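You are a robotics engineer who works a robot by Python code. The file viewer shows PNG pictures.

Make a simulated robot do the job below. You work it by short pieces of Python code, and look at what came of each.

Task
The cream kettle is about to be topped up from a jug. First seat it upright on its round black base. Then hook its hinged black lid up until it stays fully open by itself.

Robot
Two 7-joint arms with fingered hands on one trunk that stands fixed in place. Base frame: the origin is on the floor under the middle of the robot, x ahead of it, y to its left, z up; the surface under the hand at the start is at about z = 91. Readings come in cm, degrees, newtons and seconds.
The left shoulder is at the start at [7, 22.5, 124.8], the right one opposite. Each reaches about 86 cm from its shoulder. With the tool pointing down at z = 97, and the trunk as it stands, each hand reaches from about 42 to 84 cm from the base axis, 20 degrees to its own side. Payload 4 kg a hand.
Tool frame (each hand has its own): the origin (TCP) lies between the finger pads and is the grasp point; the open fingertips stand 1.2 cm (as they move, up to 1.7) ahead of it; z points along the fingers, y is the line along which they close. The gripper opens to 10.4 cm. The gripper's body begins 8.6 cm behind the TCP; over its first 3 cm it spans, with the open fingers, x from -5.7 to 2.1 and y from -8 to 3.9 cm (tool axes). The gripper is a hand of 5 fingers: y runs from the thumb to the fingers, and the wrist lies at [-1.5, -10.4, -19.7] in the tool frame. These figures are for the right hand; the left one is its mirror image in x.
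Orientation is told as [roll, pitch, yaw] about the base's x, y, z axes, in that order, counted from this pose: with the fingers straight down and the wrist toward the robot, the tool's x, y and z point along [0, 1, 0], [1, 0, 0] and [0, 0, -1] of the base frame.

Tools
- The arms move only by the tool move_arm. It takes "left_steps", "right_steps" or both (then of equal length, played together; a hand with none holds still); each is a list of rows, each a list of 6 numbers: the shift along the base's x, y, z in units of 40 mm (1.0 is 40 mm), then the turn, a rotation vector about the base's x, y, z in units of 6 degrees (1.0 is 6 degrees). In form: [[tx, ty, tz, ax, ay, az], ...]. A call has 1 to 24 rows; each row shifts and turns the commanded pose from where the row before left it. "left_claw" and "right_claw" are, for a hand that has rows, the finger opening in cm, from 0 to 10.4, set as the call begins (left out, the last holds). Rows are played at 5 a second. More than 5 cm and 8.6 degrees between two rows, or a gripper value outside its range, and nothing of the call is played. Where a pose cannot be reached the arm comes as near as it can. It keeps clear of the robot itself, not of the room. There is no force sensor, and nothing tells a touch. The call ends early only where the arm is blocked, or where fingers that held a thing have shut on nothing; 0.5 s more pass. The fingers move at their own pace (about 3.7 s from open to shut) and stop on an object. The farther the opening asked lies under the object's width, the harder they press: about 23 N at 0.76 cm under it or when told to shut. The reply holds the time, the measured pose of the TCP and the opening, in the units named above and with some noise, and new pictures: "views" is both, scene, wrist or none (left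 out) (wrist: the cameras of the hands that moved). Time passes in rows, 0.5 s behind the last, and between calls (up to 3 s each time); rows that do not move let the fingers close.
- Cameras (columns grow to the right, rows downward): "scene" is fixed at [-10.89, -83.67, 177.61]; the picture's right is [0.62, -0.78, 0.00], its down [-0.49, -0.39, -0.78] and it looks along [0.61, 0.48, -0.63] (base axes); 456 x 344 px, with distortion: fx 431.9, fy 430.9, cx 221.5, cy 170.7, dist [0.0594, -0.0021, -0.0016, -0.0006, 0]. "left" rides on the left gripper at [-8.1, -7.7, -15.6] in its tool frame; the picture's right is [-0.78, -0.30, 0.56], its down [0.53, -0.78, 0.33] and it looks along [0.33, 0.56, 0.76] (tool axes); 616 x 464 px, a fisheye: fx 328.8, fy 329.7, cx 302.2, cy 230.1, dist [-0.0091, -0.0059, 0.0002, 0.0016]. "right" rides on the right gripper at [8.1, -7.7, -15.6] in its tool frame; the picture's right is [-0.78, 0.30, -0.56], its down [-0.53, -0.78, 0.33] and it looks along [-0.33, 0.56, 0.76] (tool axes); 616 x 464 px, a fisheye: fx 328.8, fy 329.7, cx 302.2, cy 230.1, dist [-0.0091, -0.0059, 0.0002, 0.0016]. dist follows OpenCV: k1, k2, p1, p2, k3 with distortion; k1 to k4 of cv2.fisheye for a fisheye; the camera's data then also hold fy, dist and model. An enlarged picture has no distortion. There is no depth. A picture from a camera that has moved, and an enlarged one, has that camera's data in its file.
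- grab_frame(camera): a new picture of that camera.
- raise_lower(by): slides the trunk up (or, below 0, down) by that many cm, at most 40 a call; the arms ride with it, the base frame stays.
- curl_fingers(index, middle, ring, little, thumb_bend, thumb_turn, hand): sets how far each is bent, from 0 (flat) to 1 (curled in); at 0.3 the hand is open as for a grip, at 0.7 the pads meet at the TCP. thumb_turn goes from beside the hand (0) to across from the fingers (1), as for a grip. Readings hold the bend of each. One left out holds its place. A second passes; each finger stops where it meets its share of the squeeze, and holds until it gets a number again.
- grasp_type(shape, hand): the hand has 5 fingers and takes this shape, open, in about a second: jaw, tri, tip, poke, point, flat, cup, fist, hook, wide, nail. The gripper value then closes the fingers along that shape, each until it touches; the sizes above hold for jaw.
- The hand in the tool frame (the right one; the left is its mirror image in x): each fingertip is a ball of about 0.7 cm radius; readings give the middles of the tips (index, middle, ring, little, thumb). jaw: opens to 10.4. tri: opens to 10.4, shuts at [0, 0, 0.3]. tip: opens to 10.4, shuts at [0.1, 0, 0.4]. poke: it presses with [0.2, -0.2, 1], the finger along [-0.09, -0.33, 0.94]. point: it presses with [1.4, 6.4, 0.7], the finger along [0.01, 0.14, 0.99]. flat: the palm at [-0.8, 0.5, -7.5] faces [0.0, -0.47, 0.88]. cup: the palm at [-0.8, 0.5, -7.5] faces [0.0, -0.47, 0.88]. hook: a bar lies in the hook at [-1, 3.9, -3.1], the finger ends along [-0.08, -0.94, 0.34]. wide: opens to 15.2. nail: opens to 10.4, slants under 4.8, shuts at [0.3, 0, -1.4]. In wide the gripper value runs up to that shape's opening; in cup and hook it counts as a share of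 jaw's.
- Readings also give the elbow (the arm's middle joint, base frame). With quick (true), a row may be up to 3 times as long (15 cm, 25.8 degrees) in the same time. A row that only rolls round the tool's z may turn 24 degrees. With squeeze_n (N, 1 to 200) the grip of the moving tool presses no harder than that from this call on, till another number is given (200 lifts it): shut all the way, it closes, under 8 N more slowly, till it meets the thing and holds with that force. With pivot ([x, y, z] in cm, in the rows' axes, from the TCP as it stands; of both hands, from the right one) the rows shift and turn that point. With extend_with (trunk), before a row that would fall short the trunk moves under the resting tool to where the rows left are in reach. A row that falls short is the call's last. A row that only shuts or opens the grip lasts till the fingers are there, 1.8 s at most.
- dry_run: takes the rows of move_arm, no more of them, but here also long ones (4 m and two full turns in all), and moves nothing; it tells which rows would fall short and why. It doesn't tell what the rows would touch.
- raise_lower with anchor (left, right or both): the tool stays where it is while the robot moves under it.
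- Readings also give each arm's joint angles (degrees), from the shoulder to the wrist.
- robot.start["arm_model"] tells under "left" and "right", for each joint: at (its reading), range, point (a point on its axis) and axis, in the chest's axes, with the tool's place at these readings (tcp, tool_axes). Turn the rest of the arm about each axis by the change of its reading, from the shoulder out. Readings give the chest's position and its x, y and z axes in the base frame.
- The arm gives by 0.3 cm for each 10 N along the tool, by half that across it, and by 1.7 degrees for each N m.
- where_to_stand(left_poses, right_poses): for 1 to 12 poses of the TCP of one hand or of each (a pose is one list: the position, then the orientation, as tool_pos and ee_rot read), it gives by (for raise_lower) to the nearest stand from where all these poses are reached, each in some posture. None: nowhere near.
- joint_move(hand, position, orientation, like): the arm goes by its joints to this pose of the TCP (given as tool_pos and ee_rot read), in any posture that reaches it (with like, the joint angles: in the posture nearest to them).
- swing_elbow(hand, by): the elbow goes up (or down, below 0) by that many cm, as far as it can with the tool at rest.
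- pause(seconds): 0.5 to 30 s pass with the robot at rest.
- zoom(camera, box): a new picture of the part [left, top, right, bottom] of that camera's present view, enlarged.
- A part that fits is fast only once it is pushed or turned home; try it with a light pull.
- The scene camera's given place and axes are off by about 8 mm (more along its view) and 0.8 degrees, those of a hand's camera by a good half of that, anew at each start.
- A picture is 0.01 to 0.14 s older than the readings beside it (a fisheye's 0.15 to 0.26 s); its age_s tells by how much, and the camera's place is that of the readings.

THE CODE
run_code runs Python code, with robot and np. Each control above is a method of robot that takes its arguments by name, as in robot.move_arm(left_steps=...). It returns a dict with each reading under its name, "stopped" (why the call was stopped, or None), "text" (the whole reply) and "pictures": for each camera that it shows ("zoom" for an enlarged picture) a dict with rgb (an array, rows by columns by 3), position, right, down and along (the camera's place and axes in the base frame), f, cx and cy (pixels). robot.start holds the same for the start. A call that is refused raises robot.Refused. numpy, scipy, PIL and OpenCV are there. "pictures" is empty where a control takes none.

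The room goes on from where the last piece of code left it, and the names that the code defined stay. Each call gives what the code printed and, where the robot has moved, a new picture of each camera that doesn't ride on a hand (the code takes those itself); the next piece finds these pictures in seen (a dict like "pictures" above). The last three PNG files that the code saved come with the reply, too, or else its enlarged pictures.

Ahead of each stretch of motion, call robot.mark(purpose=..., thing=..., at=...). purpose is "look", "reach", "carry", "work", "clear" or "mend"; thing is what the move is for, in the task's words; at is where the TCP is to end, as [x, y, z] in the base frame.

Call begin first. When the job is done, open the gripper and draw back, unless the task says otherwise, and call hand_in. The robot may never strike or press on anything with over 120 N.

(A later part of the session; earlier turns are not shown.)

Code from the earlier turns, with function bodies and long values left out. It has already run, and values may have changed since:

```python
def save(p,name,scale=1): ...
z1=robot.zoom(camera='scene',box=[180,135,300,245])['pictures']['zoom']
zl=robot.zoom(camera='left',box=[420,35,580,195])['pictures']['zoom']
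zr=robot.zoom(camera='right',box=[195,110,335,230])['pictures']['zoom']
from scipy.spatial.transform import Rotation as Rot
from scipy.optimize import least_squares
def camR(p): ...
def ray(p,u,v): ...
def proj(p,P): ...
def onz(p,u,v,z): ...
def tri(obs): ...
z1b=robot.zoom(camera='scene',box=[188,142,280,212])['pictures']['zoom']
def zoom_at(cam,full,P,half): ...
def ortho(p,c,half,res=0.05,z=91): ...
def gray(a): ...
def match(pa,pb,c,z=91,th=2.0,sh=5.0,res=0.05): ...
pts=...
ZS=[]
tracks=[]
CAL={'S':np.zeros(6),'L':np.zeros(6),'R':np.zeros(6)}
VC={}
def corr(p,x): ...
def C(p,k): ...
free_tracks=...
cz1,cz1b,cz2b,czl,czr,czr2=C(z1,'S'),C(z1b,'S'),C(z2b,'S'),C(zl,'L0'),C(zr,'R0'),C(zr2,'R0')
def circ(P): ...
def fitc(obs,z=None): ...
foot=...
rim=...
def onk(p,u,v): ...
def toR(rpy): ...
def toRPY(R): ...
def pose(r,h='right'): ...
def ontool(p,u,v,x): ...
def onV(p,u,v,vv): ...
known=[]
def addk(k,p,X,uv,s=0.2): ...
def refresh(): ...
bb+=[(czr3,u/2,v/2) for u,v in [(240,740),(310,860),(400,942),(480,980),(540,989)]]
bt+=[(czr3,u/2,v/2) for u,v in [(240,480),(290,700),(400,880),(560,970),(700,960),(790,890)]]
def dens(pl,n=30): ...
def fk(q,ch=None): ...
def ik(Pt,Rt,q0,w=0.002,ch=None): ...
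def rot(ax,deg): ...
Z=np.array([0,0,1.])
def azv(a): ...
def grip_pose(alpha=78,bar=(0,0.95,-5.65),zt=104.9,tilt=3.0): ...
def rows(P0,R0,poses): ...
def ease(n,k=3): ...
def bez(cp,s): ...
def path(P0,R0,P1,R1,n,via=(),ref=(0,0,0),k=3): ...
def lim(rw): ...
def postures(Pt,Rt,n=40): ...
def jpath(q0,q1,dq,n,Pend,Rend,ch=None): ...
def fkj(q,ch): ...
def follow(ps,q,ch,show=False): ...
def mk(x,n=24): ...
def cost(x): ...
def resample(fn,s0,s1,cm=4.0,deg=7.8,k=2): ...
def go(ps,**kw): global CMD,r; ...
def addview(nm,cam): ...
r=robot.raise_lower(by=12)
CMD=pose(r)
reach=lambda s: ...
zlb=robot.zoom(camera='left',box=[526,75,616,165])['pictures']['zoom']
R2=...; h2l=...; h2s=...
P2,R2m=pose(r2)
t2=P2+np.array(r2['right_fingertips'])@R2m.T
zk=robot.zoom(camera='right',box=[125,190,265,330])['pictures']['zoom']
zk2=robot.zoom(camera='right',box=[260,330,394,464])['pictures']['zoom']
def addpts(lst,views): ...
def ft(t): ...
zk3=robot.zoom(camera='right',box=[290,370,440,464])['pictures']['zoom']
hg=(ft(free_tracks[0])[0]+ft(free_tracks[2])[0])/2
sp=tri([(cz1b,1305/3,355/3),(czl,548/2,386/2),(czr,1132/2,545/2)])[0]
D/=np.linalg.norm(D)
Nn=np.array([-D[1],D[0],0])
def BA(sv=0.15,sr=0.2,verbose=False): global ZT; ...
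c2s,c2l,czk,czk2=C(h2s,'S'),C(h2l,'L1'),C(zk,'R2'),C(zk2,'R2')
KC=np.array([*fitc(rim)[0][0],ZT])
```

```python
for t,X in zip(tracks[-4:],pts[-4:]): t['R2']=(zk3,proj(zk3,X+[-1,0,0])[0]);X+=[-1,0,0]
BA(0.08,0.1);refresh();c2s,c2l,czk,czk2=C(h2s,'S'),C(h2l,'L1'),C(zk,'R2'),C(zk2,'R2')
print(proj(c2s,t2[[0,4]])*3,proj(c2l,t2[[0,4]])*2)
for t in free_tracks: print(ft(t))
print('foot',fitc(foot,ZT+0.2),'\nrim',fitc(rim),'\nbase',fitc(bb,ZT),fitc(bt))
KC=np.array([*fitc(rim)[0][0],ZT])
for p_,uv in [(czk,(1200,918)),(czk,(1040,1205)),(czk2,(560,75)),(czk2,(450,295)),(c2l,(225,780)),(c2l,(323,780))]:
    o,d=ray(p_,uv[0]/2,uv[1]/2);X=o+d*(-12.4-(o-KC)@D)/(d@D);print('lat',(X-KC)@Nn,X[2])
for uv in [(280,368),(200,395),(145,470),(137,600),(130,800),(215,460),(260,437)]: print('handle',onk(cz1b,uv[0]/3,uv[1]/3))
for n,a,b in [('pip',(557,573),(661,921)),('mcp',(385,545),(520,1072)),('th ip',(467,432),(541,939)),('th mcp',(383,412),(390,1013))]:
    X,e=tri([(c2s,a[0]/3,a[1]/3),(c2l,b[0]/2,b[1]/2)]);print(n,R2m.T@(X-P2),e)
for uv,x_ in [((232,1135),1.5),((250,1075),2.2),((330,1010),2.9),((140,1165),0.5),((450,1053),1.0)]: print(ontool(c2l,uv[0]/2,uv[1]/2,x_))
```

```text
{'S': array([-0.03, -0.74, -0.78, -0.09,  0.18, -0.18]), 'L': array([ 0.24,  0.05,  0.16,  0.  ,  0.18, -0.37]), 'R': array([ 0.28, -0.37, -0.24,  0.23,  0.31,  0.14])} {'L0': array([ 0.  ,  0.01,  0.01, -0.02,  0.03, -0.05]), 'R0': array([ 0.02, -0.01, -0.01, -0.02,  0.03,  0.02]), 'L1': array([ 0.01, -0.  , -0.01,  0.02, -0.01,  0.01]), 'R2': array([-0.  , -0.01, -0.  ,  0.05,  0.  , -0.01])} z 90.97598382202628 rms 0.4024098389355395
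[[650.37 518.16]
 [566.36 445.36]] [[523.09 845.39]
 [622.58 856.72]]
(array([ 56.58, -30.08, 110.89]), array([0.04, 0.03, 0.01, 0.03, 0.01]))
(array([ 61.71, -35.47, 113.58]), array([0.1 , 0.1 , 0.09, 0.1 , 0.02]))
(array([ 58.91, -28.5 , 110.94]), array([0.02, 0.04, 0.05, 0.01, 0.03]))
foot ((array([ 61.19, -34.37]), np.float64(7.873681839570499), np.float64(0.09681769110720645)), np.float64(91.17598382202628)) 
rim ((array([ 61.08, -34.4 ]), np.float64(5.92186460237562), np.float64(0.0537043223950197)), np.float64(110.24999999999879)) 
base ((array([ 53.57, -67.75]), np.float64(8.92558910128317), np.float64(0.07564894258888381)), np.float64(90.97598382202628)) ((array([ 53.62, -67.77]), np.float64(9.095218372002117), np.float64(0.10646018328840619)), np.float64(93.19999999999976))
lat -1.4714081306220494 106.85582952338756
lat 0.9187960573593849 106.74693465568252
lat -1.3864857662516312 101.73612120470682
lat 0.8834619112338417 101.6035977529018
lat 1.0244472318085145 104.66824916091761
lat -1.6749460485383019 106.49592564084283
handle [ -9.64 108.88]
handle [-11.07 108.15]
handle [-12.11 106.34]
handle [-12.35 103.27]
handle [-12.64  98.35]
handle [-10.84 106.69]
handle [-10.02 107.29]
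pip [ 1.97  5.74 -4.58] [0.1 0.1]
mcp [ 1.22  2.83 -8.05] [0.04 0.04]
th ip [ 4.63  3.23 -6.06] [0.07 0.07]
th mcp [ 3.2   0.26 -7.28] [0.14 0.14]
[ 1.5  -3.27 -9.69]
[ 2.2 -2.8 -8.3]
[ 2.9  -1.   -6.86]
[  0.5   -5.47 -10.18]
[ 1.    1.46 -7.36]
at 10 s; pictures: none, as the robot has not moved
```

```python
D=azv(-56.6);Nn=np.cross(Z,D);KC=np.array([61.1,-34.4,91.0])
Pg1,Rg=grip_pose(alpha=77,bar=(0,0.95,-5.25),zt=104.8);Pg,Rg=grip_pose(alpha=77,bar=(0,0.9,-5.8),zt=104.8)
Hb=Pg+Rg@[0,0.9,-5.8]
ps=path(*CMD,Pg1,Rg,8,ref=(0,0.95,-5.25))
tips=np.array(r['right_fingertips'])
rb=lambda z:6.68+(103.7-z)*0.125
for p,R in ps:
    b=R.T@(Hb-p);W=p+tips@R.T
    print(b,'bar',(np.linalg.norm(tips[:4,1:]-b[1:],axis=1)-1.9).min().round(2),'body',(np.linalg.norm((W-KC)[:,:2],axis=1)-rb(W[:,2])-0.75))
d=robot.dry_run(right_steps=rows(*CMD,ps))['text'];print(d)
if d.startswith('every'):
    go(ps)
    h3s=robot.zoom(camera='scene',box=[165,140,275,240])['pictures']['zoom'];h3l=robot.zoom(camera='left',box=[430,130,550,250])['pictures']['zoom'];R3=robot.grab_frame(camera='right')['pictures']['right']
    save(h3s,'a.png',2.5);save(h3l,'b.png',1.8);save(R3,'c.png',2)
```

```text
[-0.5  -2.04  1.35] bar 3.96 body [6.93 6.29 6.46 8.   9.94]
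[-0.45 -1.82  0.51] bar 3.38 body [6.2  5.56 5.73 7.27 9.21]
[-0.36 -1.43 -0.72] bar 2.31 body [5.12 4.48 4.65 6.19 8.14]
[-0.28 -0.95 -1.92] bar 1.34 body [4.06 3.42 3.59 5.14 7.08]
[-0.19 -0.39 -3.08] bar 0.59 body [3.02 2.38 2.56 4.12 6.04]
[-0.1   0.24 -4.19] bar 0.3 body [2.02 1.37 1.56 3.15 5.01]
[-0.03  0.71 -4.9 ] bar 0.44 body [1.37 0.71 0.92 2.53 4.35]
[ 0.    0.95 -5.25] bar 0.61 body [1.06 0.4  0.6  2.23 4.02]
every row is in reach
right fingertips at the last pose, as now bent (base frame): [[55.4, -28.4, 105.5], [55.5, -29.0, 103.7], [55.5, -28.1, 101.8], [55.0, -26.3, 100.2], [52.6, -27.8, 109.7]]
stopped None t 12.4 rows 8 pos [ 58.6  -27.   104.68] [87.0, 0.9, -133.6] err [-0.19  0.08  0.14] [ 0.22 -0.1   0.02]
 q [29.0, -2.0, -32.6, 59.4, 108.4, 109.1, 4.8] el [24.76, -20.46, 108.51] w 3.98 [0.59, 0.53, 0.58, 0.67, 0.77, 0.13] chest [0.03, 0.02, 136.8]
 tips [[0.81, 3.3, -1.59], [-0.97, 3.65, -1.07], [-2.94, 3.14, -1.4], [-4.55, 2.1, -3.02], [5.01, 4.83, -4.17]]
at 12 s; pictures: scene, a.png, b.png, c.png
```

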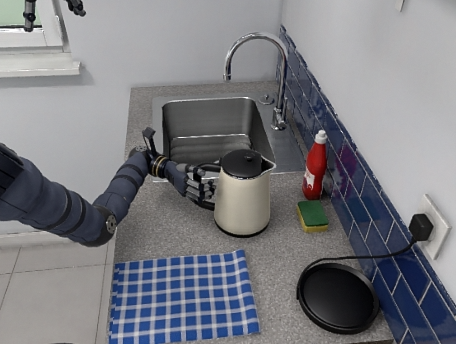

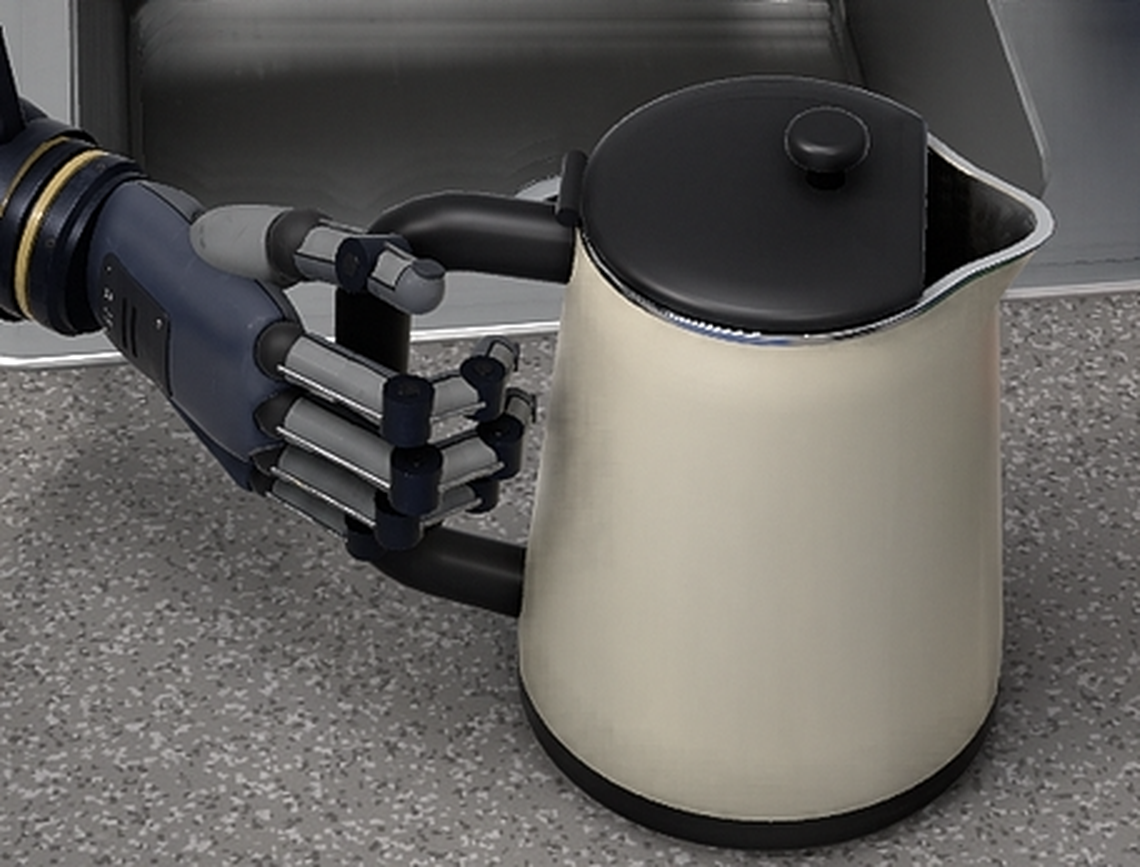

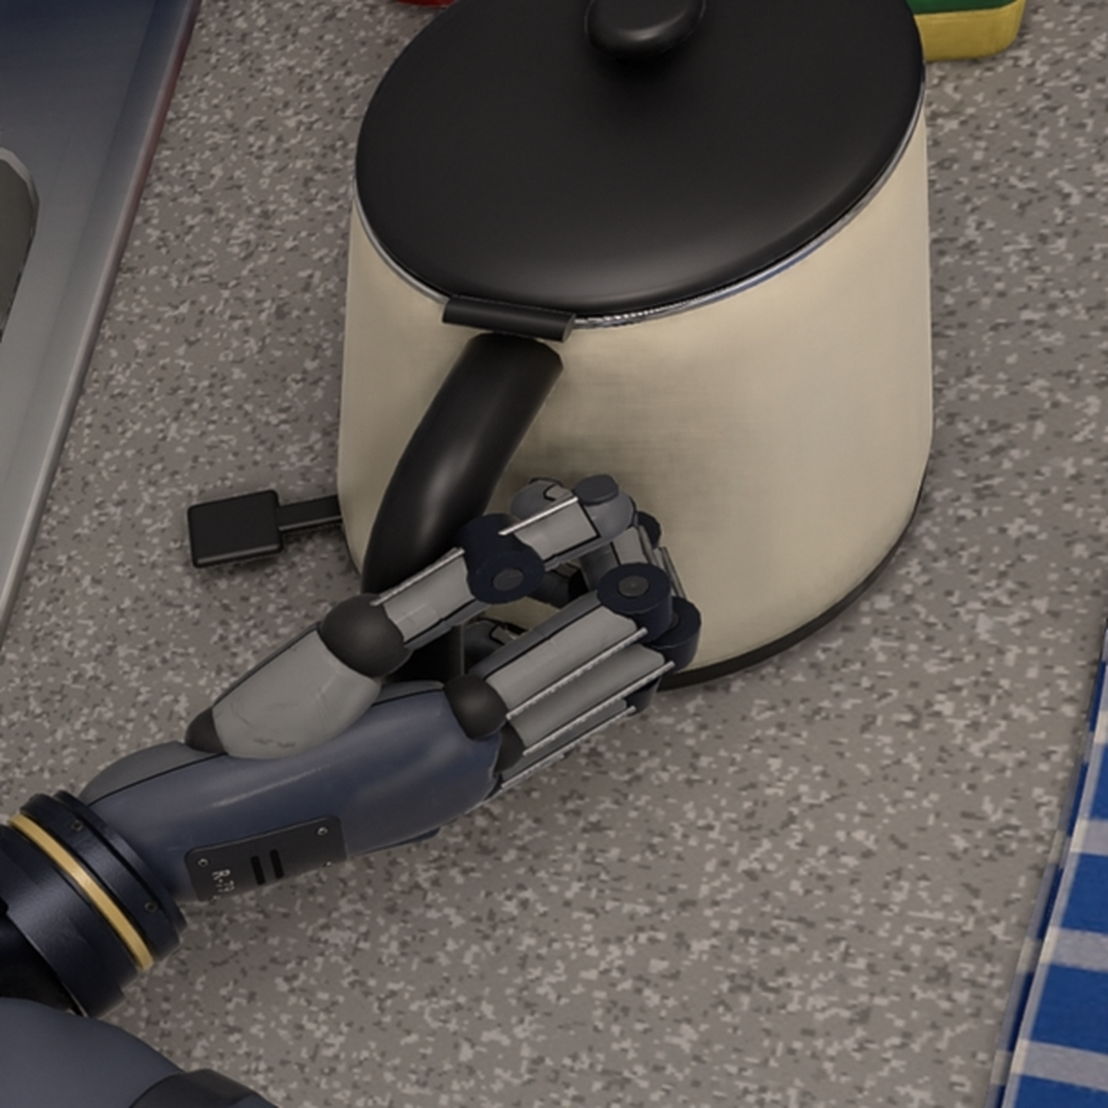

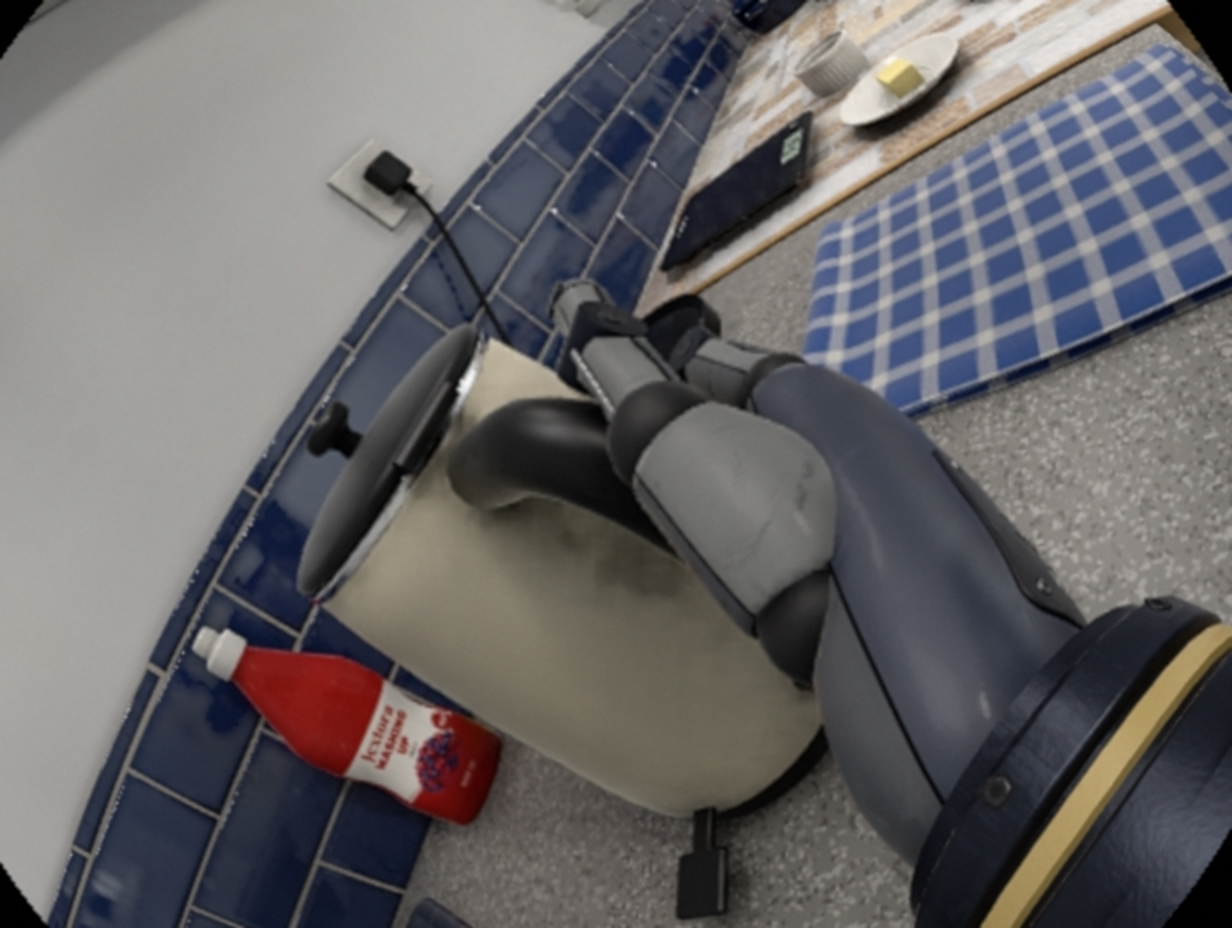

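```python
robot.mark(purpose='reach',thing='kettle handle',at=[float(v) for v in Pg])
ps=path(*CMD,Pg,Rg,6)+[(Pg,Rg)]*4
go(ps,right_claw=0)
def look3(bs=[165,140,275,240],bl=[430,115,560,245]):
    global hs,hl,RR
    hs=robot.zoom(camera='scene',box=bs)['pictures']['zoom'];hl=robot.zoom(camera='left',box=bl)['pictures']['zoom'];RR=robot.grab_frame(camera='right')['pictures']['right']
    save(hs,'a.png',3);save(hl,'b.png',2);save(RR,'c.png',2)
look3()
```

```text
stopped None t 15.9 rows 10 pos [ 59.17 -27.22 104.81] [88.3, 0.4, -133.8] err [0.01 0.27 0.3 ] [-1.04 -0.69 -0.19]
 q [30.5, -1.3, -34.3, 57.1, 109.7, 109.7, 6.5] el [25.19, -20.71, 109.19] w 1.7 [0.85, 0.86, 0.83, 0.78, 0.77, 0.12] chest [0.03, 0.05, 136.81]
 tips [[0.69, 0.71, -3.73], [-0.93, 0.6, -3.83], [-2.74, 0.4, -3.85], [-4.47, 0.79, -4.04], [5.19, 4.88, -4.3]]
at 16 s; pictures: scene, a.png, b.png, c.png
```

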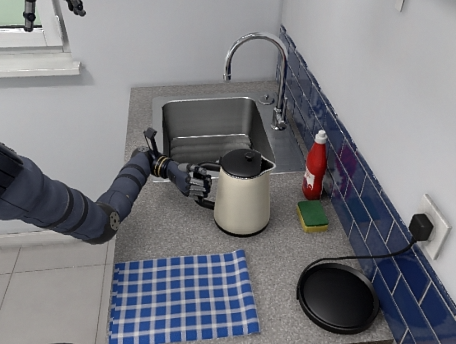

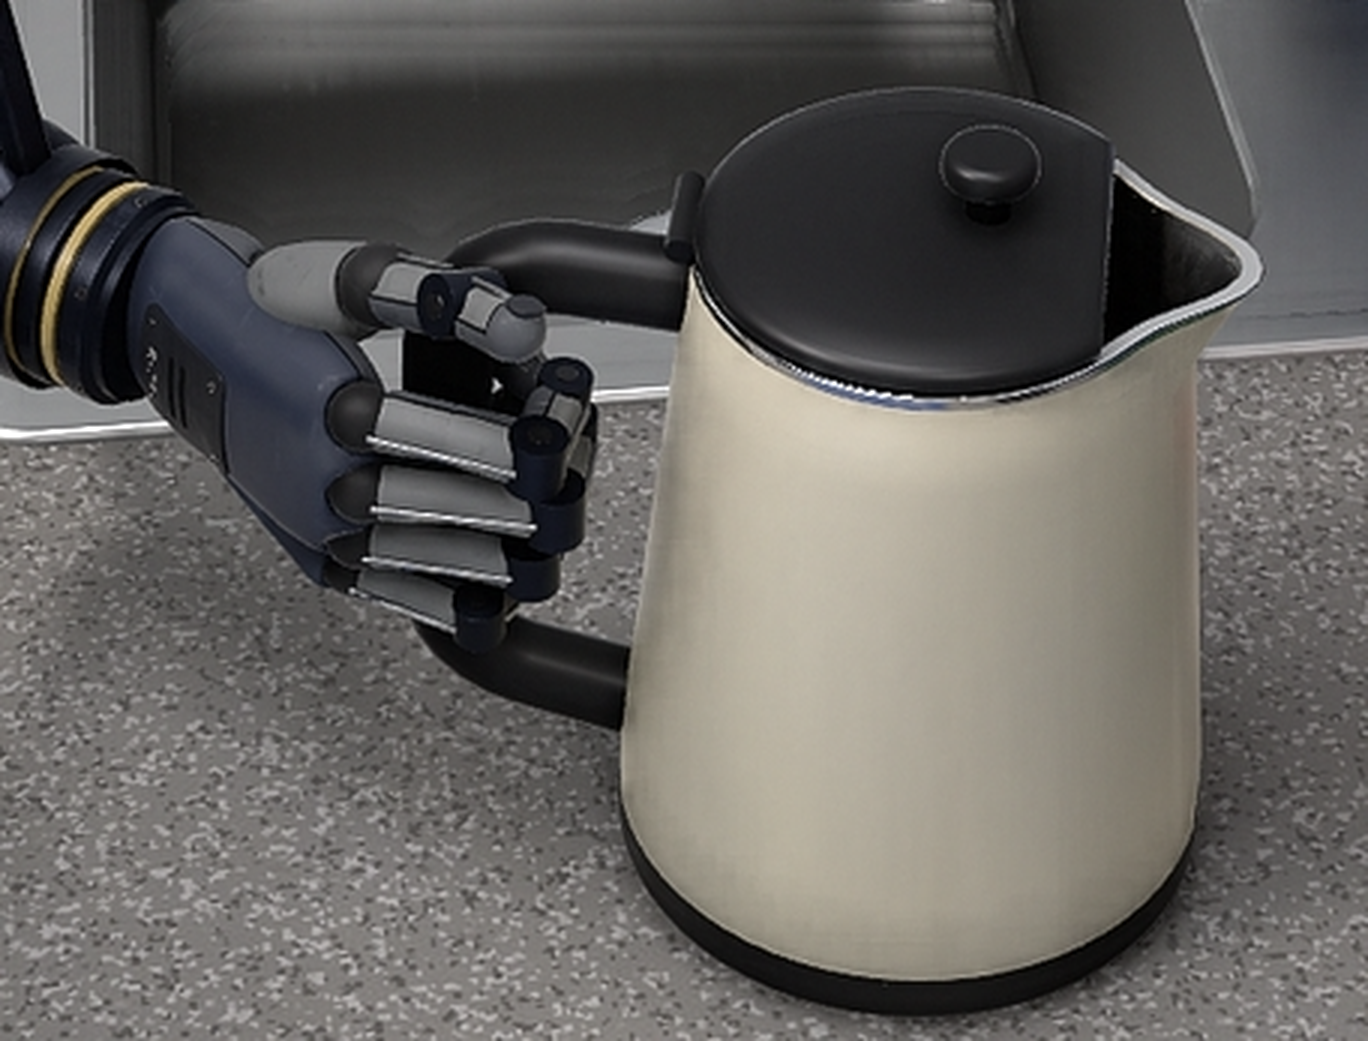

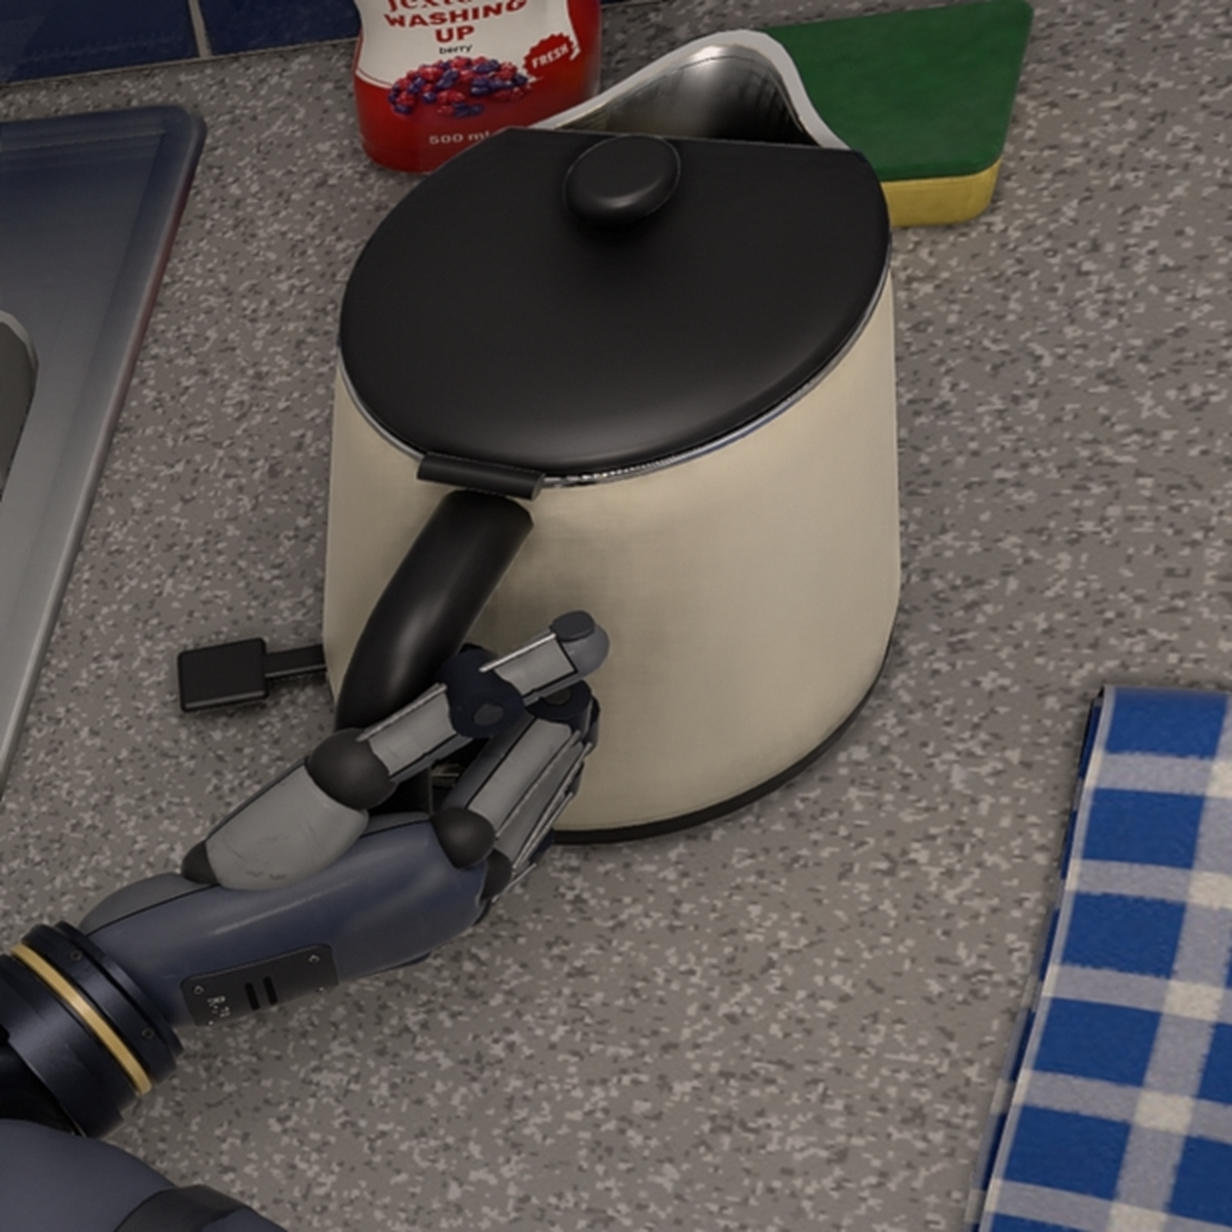

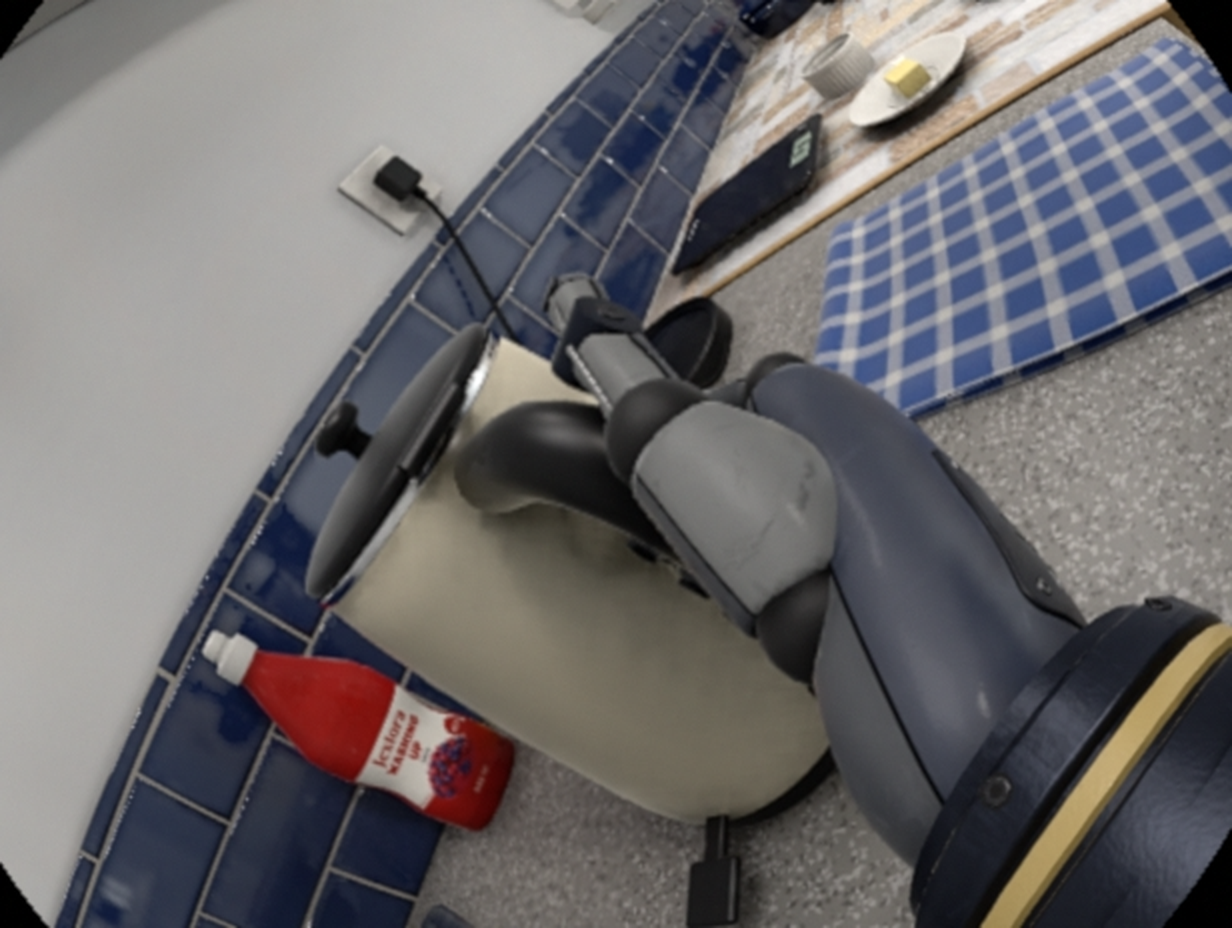

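```python
BC=np.array([53.6,-67.76,92.4])
robot.mark(purpose='carry',thing='cream kettle',at=[46.8,-66,106])
Rb=rot(Nn,-3);P1=Hb+Rb@(Pg-Hb)+[0,0,5.5];R1m=Rb@Rg
go(path(*CMD,P1,R1m,8));look3([165,125,285,240],[440,105,575,240])
```

```text
stopped None t 18.1 rows 8 pos [ 59.3  -27.46 110.16] [89.7, -0.1, -133.7] err [ 0.14  0.04 -0.14] [ 0.13  0.29 -0.1 ]
 q [30.9, 1.3, -35.5, 67.5, 107.3, 112.5, -3.0] el [25.43, -22.11, 109.24] w 1.05 [0.87, 0.92, 0.9, 0.82, 0.73, 0.13] chest [0.24, -0.05, 136.74]
 tips [[0.69, 0.46, -4.0], [-0.99, 0.22, -4.69], [-2.75, -0.1, -4.88], [-4.41, 0.43, -4.38], [5.13, 4.83, -4.24]]
at 18 s; pictures: scene, a.png, b.png, c.png
```

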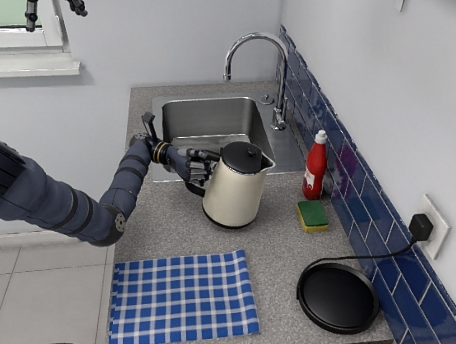

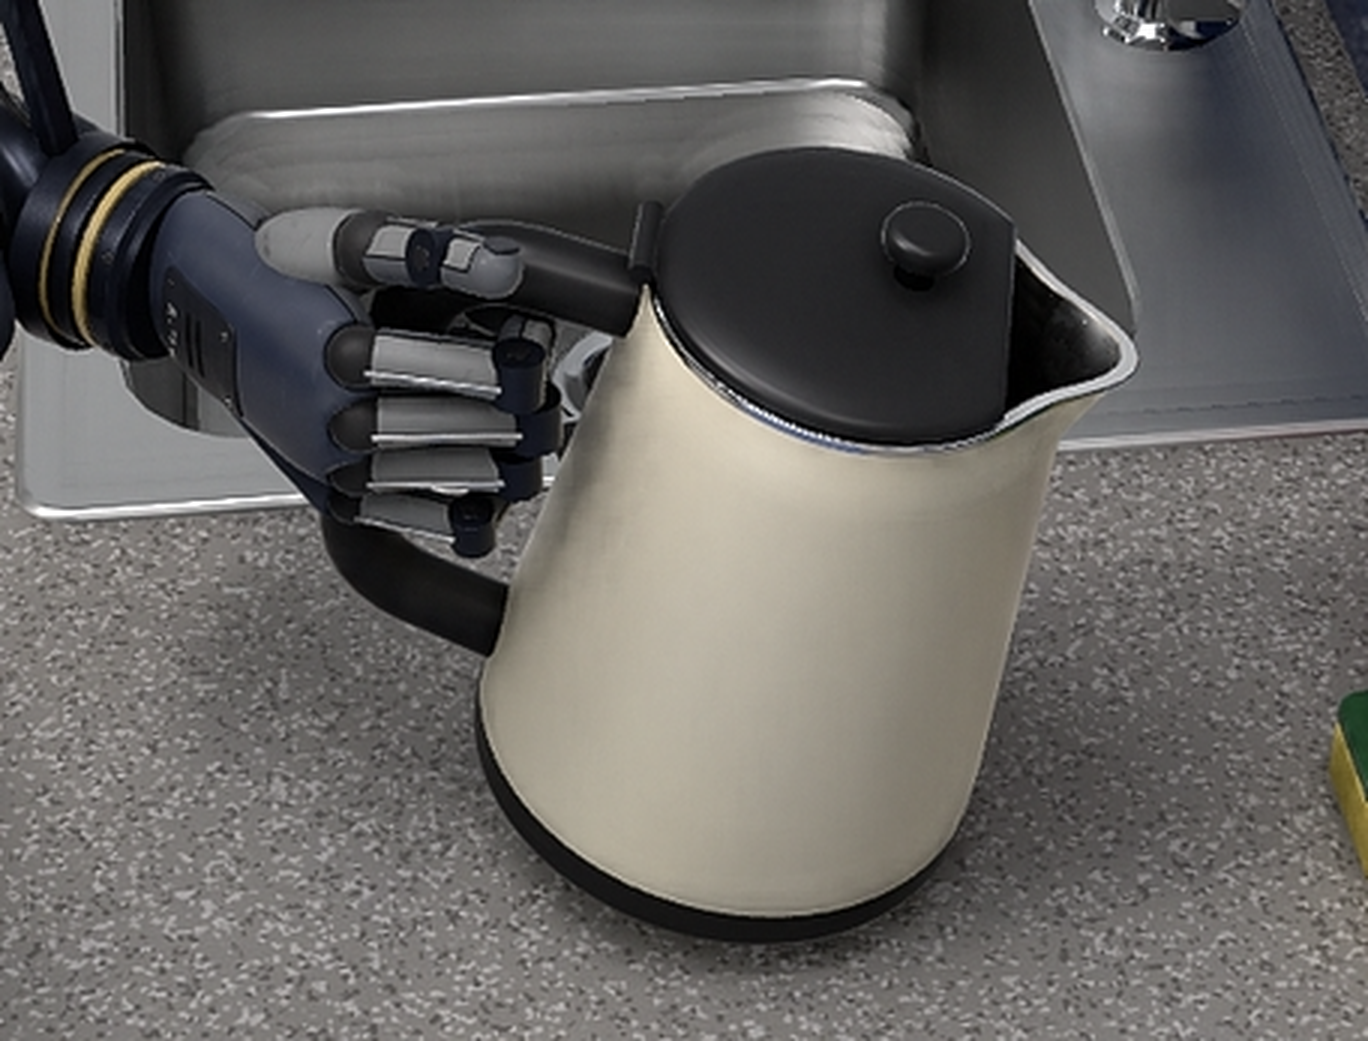

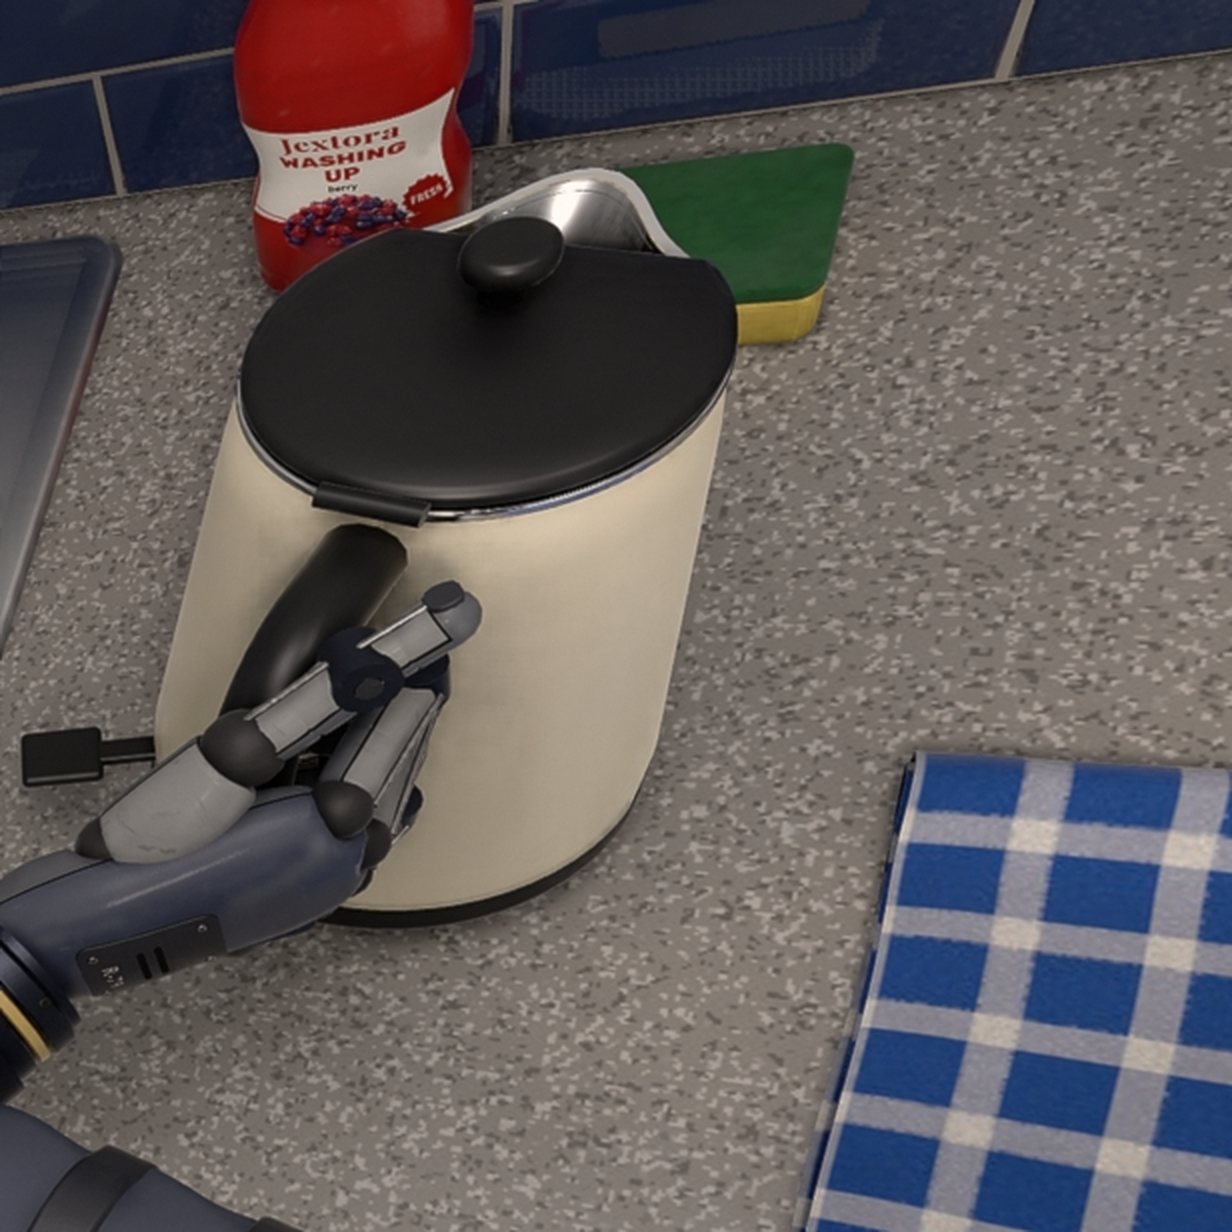

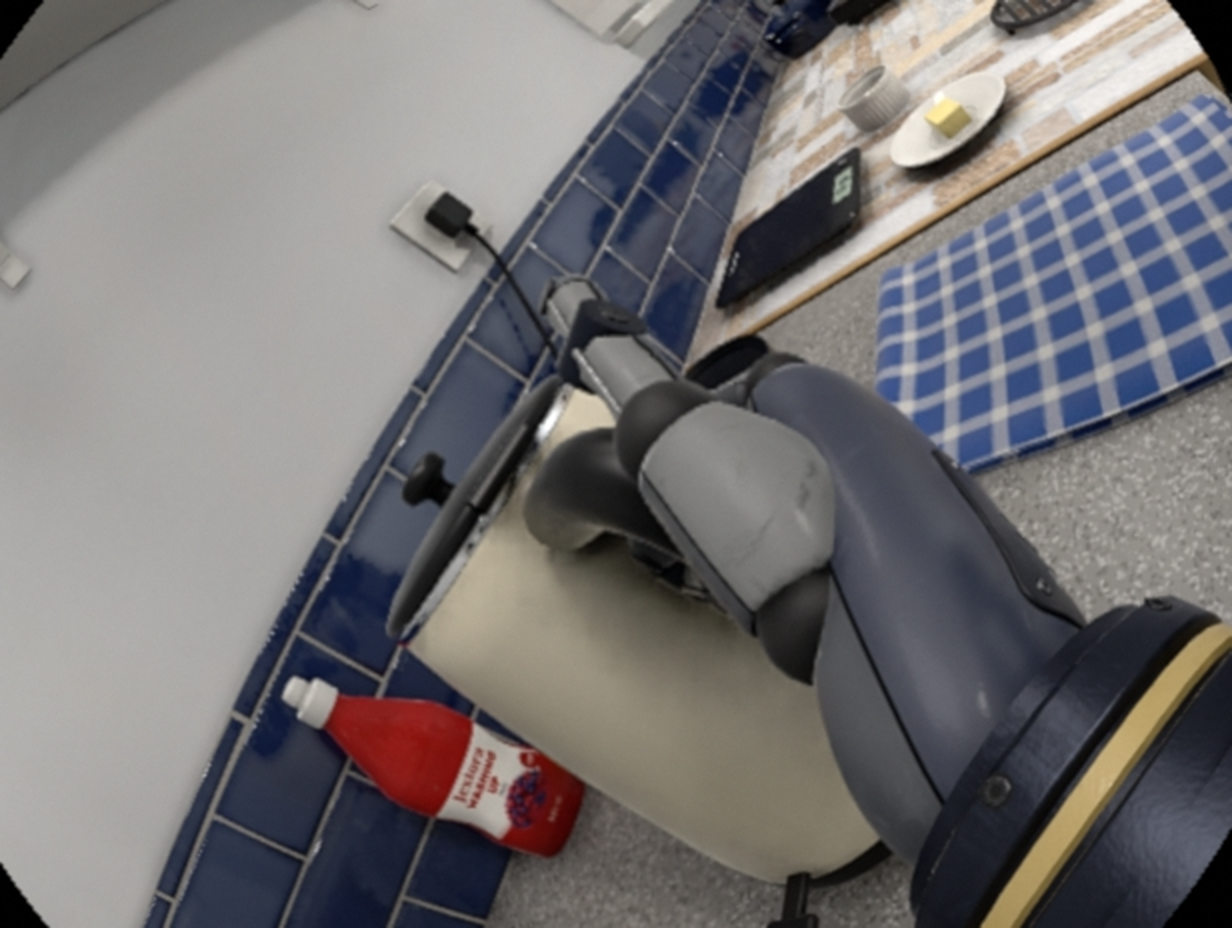

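```python
RK0=np.array([D,Nn,Z]).T;tk=lambda X:RK0.T@(X-KC)
KM={'hr':tk(ft(free_tracks[0])[0]),'hl':tk(ft(free_tracks[2])[0]),
 'knob':tk(tri([(cz1b,916/3,210/3),(czl,449/2,493/2),(czr,976/2,439/2),(czk,349/2,463/2),(c2l,502/2,180/2)])[0]),
 'spout':tk(tri([(cz1b,1305/3,355/3),(czl,548/2,386/2),(czr,1132/2,545/2)])[0]),
 'cr':tk(tri([(cz1b,1081/3,480/3),(c2l,745/2,148/2),(czr,1056/2,645/2)])[0]),'cl':tk(tri([(cz1b,1088/3,185/3),(c2l,378/2,130/2)])[0]),
 'lever':tk(tri([(czk2,358/2,895/2),(c2l,95/2,687/2)])[0])}
print(KM)
band=[(c2s,u/3,v/3) for u,v in [(890,850),(950,925),(1050,972),(1160,987),(1260,972),(1340,935)]]+[(c2l,u/2,v/2) for u,v in [(400,838),(460,839),(600,808),(700,745)]]+[(czk2,u/2,v/2) for u,v in [(500,617),(600,585),(700,505),(900,170),(925,60)]]+[(czr,u/2,v/2) for u,v in [(290,840),(345,940),(430,1015),(520,1055),(590,1063)]]
print(fitc(band))
KCIRC={'band':(fitc(band)[0][1],fitc(band)[1]-KC[2]),'rim':(5.92,110.25-KC[2])}
def fitk(pobs,cobs,init):
    a=np.radians(np.arange(0,360,0.25))
    pr=[(n,ray(p,u,v)) for n,p,u,v in pobs];cr_=[(n,ray(p,u,v)) for n,p,u,v in cobs]
    def f(x):
        R=Rot.from_rotvec(x[3:]).as_matrix()@init[1];t=init[0]+x[:3];out=[]
        for n,(o,d) in pr:
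            X=t+R@KM[n]-o;out+=list(X-d*(d@X))
        for n,(o,d) in cr_:
            o=R.T@(o-t);d=R.T@d;rad,h=KCIRC[n];X=o+d*(h-o[2])/d[2];out.append((np.hypot(X[0],X[1])-rad)*0.8)
        return np.array(out)
    s=least_squares(f,np.zeros(6),loss='soft_l1',f_scale=0.15);R=Rot.from_rotvec(s.x[3:]).as_matrix()@init[1];t=init[0]+s.x[:3]
    tl=np.degrees(np.arccos(R[2,2]))
    print('kettle',t,'ypr',Rot.from_matrix(R).as_euler('ZYX',degrees=True),'tilt %.1f lowest %.2f rms %.3f max %.2f'%(tl,t[2]-7.7*np.sin(np.radians(tl)),np.sqrt(np.mean(s.fun**2)),abs(s.fun).max()));return t,R
def O(p,sc,**kw): return [(n,p,uv[0]/sc,uv[1]/sc) for n,uv in kw.items()]
def OC(p,sc,n,l): return [(n,p,u/sc,v/sc) for u,v in l]
a,b,c=C(hs,'S'),C(hl,'L1'),C(RR,'R')
K1=fitk(O(a,3,hr=(640,270),hl=(649,210),knob=(926,238),spout=(1139,362),cr=(1003,420),cl=(1015,228))+O(b,2,hr=(426,514),hl=(316,494),knob=(511,255),cr=(708,261),cl=(392,231),lever=(62,755))+O(c,2,knob=(423,479)),
  OC(a,3,'band',[(487,730),(540,822),(640,892),(760,916),(870,900),(935,860)])+OC(b,2,'band',[(360,909),(450,905),(550,875),(610,833)]),(KC,RK0))
p,R=pose(r);print('in tool',R.T@(K1[0]-p),R.T@K1[1])
for h,x_ in ((7.3,-12.65),(12.3,-12.35),(15.3,-12.1),(17.1,-11.07),(17.9,-9.6)): print(R.T@(K1[0]+K1[1]@[x_,0,h]-p))
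```

```text
{'hr': array([-6.09, -1.4 , 19.89]), 'hl': array([-6.13,  1.42, 19.94]), 'knob': array([ 1.31,  0.01, 22.2 ]), 'spout': array([ 8.08, -0.21, 19.67]), 'cr': array([ 4.35, -3.98, 19.93]), 'cl': array([ 4.35,  4.14, 19.92]), 'lever': array([-5.51,  9.76,  2.3 ])}
((array([ 60.84, -34.24]), np.float64(7.617963092347084), np.float64(0.13347183966448786)), np.float64(92.5999999999998))
kettle [ 60.17 -30.55  93.25] ypr [-58.17  11.07   2.99] tilt 11.5 lowest 91.72 rms 0.092 max 0.23
in tool [-16.9    1.6    2.86] [[-0.19  0.05  0.98]
 [ 0.24 -0.96  0.1 ]
 [ 0.95  0.26  0.17]]
[-7.37 -0.77 -7.95]
[-2.52 -0.19 -6.83]
[ 0.38  0.17 -6.09]
[ 1.95  0.6  -4.81]
[ 2.46  1.04 -3.28]
at 18 s; pictures: none, as the robot has not moved
```

```python
def kpath(K,t1,R1,n,via=(),ref=(0,0,6),k=3):
    Pc,Rc=CMD;return [(t+R@K[1].T@(Pc-K[0]),R@K[1].T@Rc) for t,R in path(K[0],K[1],np.array(t1,float),R1,n,via=via,ref=ref,k=k)]
ps=kpath(K1,[50.5,-58,98.5],rot(Z,-28),22,via=[(60,-33,105),(54,-46,105)],k=4)
print(lim(rows(*CMD,ps)))
chn=np.array(r['chest position'])
_=follow(ps[::3]+kpath(K1,BC,rot(Z,-15),1)*2,np.array(r['right_joint angles']),chn,True)
d=robot.dry_run(right_steps=rows(*CMD,ps))['text'];print(d)
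if d.startswith('every'):
    go(ps);look3([225,165,375,305],[486,85,616,215])
```

```text
(np.float64(2.1014525798342385), np.float64(1.7102188327968726))
[ 59.09 -27.54 110.52] [  90.   -0. -133.] [ 30.   2. -36.  69. 107. 112.  -4.] 0.0 el [ 25.28 -22.49 109.06] wr [ 51.87  -6.43 108.96]
[ 58.24 -28.45 112.21] [  91.   -0. -130.] [ 27.   6. -37.  78. 107. 111.  -7.] 0.04 el [ 23.79 -24.88 108.24] wr [ 49.7   -7.85 110.13]
[ 56.52 -31.   113.78] [  93.   -1. -125.] [ 23.  13. -37.  90. 108. 108. -10.] 0.1 el [ 21.12 -29.02 107.46] wr [ 46.31 -11.21 111.03]
[ 54.33 -34.8  114.69] [  95.   -2. -120.] [ 16.  22. -36. 100. 110. 103. -10.] 0.16 el [ 17.56 -34.02 107.52] wr [ 42.57 -15.98 111.28]
[ 51.84 -39.55 115.08] [  96.   -3. -115.] [  9.  33. -32. 108. 115.  98.  -6.] 0.22 el [ 13.2  -39.57 109.06] wr [ 38.64 -21.85 111.02]
[ 49.27 -44.95 115.06] [  98.   -4. -111.] [ -1.  45. -26. 113. 120.  92.   3.] 0.27 el [  8.59 -45.1  112.64] wr [ 34.75 -28.52 110.37]
[ 46.79 -50.7  114.78] [  99.   -5. -106.] [-13.  57. -20. 113. 124.  86.  17.] 0.31 el [  4.84 -49.79 118.2 ] wr [ 31.1  -35.69 109.44]
[ 45.65 -53.62 114.57] [ 100.   -6. -104.] [-20.  62. -16. 111. 124.  84.  25.] 0.07 el [  3.66 -51.53 121.28] wr [ 29.37 -39.44 108.72]
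[ 47.88 -64.58 108.47] [100.  -6. -91.] [-17.  65. -19.  80. 109.  60.  59.] 1.41 el [  4.6  -52.45 122.94] wr [ 28.21 -54.15 102.82]
[ 47.88 -64.58 108.47] [100.  -6. -91.] [-16.  65. -19.  80. 109.  60.  59.] 0.0 el [  4.91 -52.15 122.26] wr [ 28.83 -54.46 102.57]
every row is in reach
right fingertips at the last pose, as now bent (base frame): [[41.6, -53.0, 114.7], [41.2, -52.9, 112.9], [41.3, -52.8, 111.2], [41.9, -53.6, 109.7], [39.7, -56.6, 119.5]]
stopped None t 23.8 rows 22 pos [ 45.68 -53.45 114.57] [99.6, -5.6, -103.6] err [ 0.03  0.17 -0.  ] [0.15 0.35 0.  ]
 q [-23.1, 53.1, -6.5, 111.6, 119.3, 75.6, 18.8] el [0.94, -48.75, 117.87] w 0.57 [0.88, 0.93, 0.93, 0.91, 0.73, 0.12] chest [0.23, -0.26, 136.85]
 tips [[0.7, 0.15, -4.05], [-1.01, 0.11, -4.84], [-2.7, -0.18, -5.25], [-4.39, -0.2, -5.69], [5.13, 4.83, -4.24]]
at 24 s; pictures: scene, a.png, b.png, c.png
```

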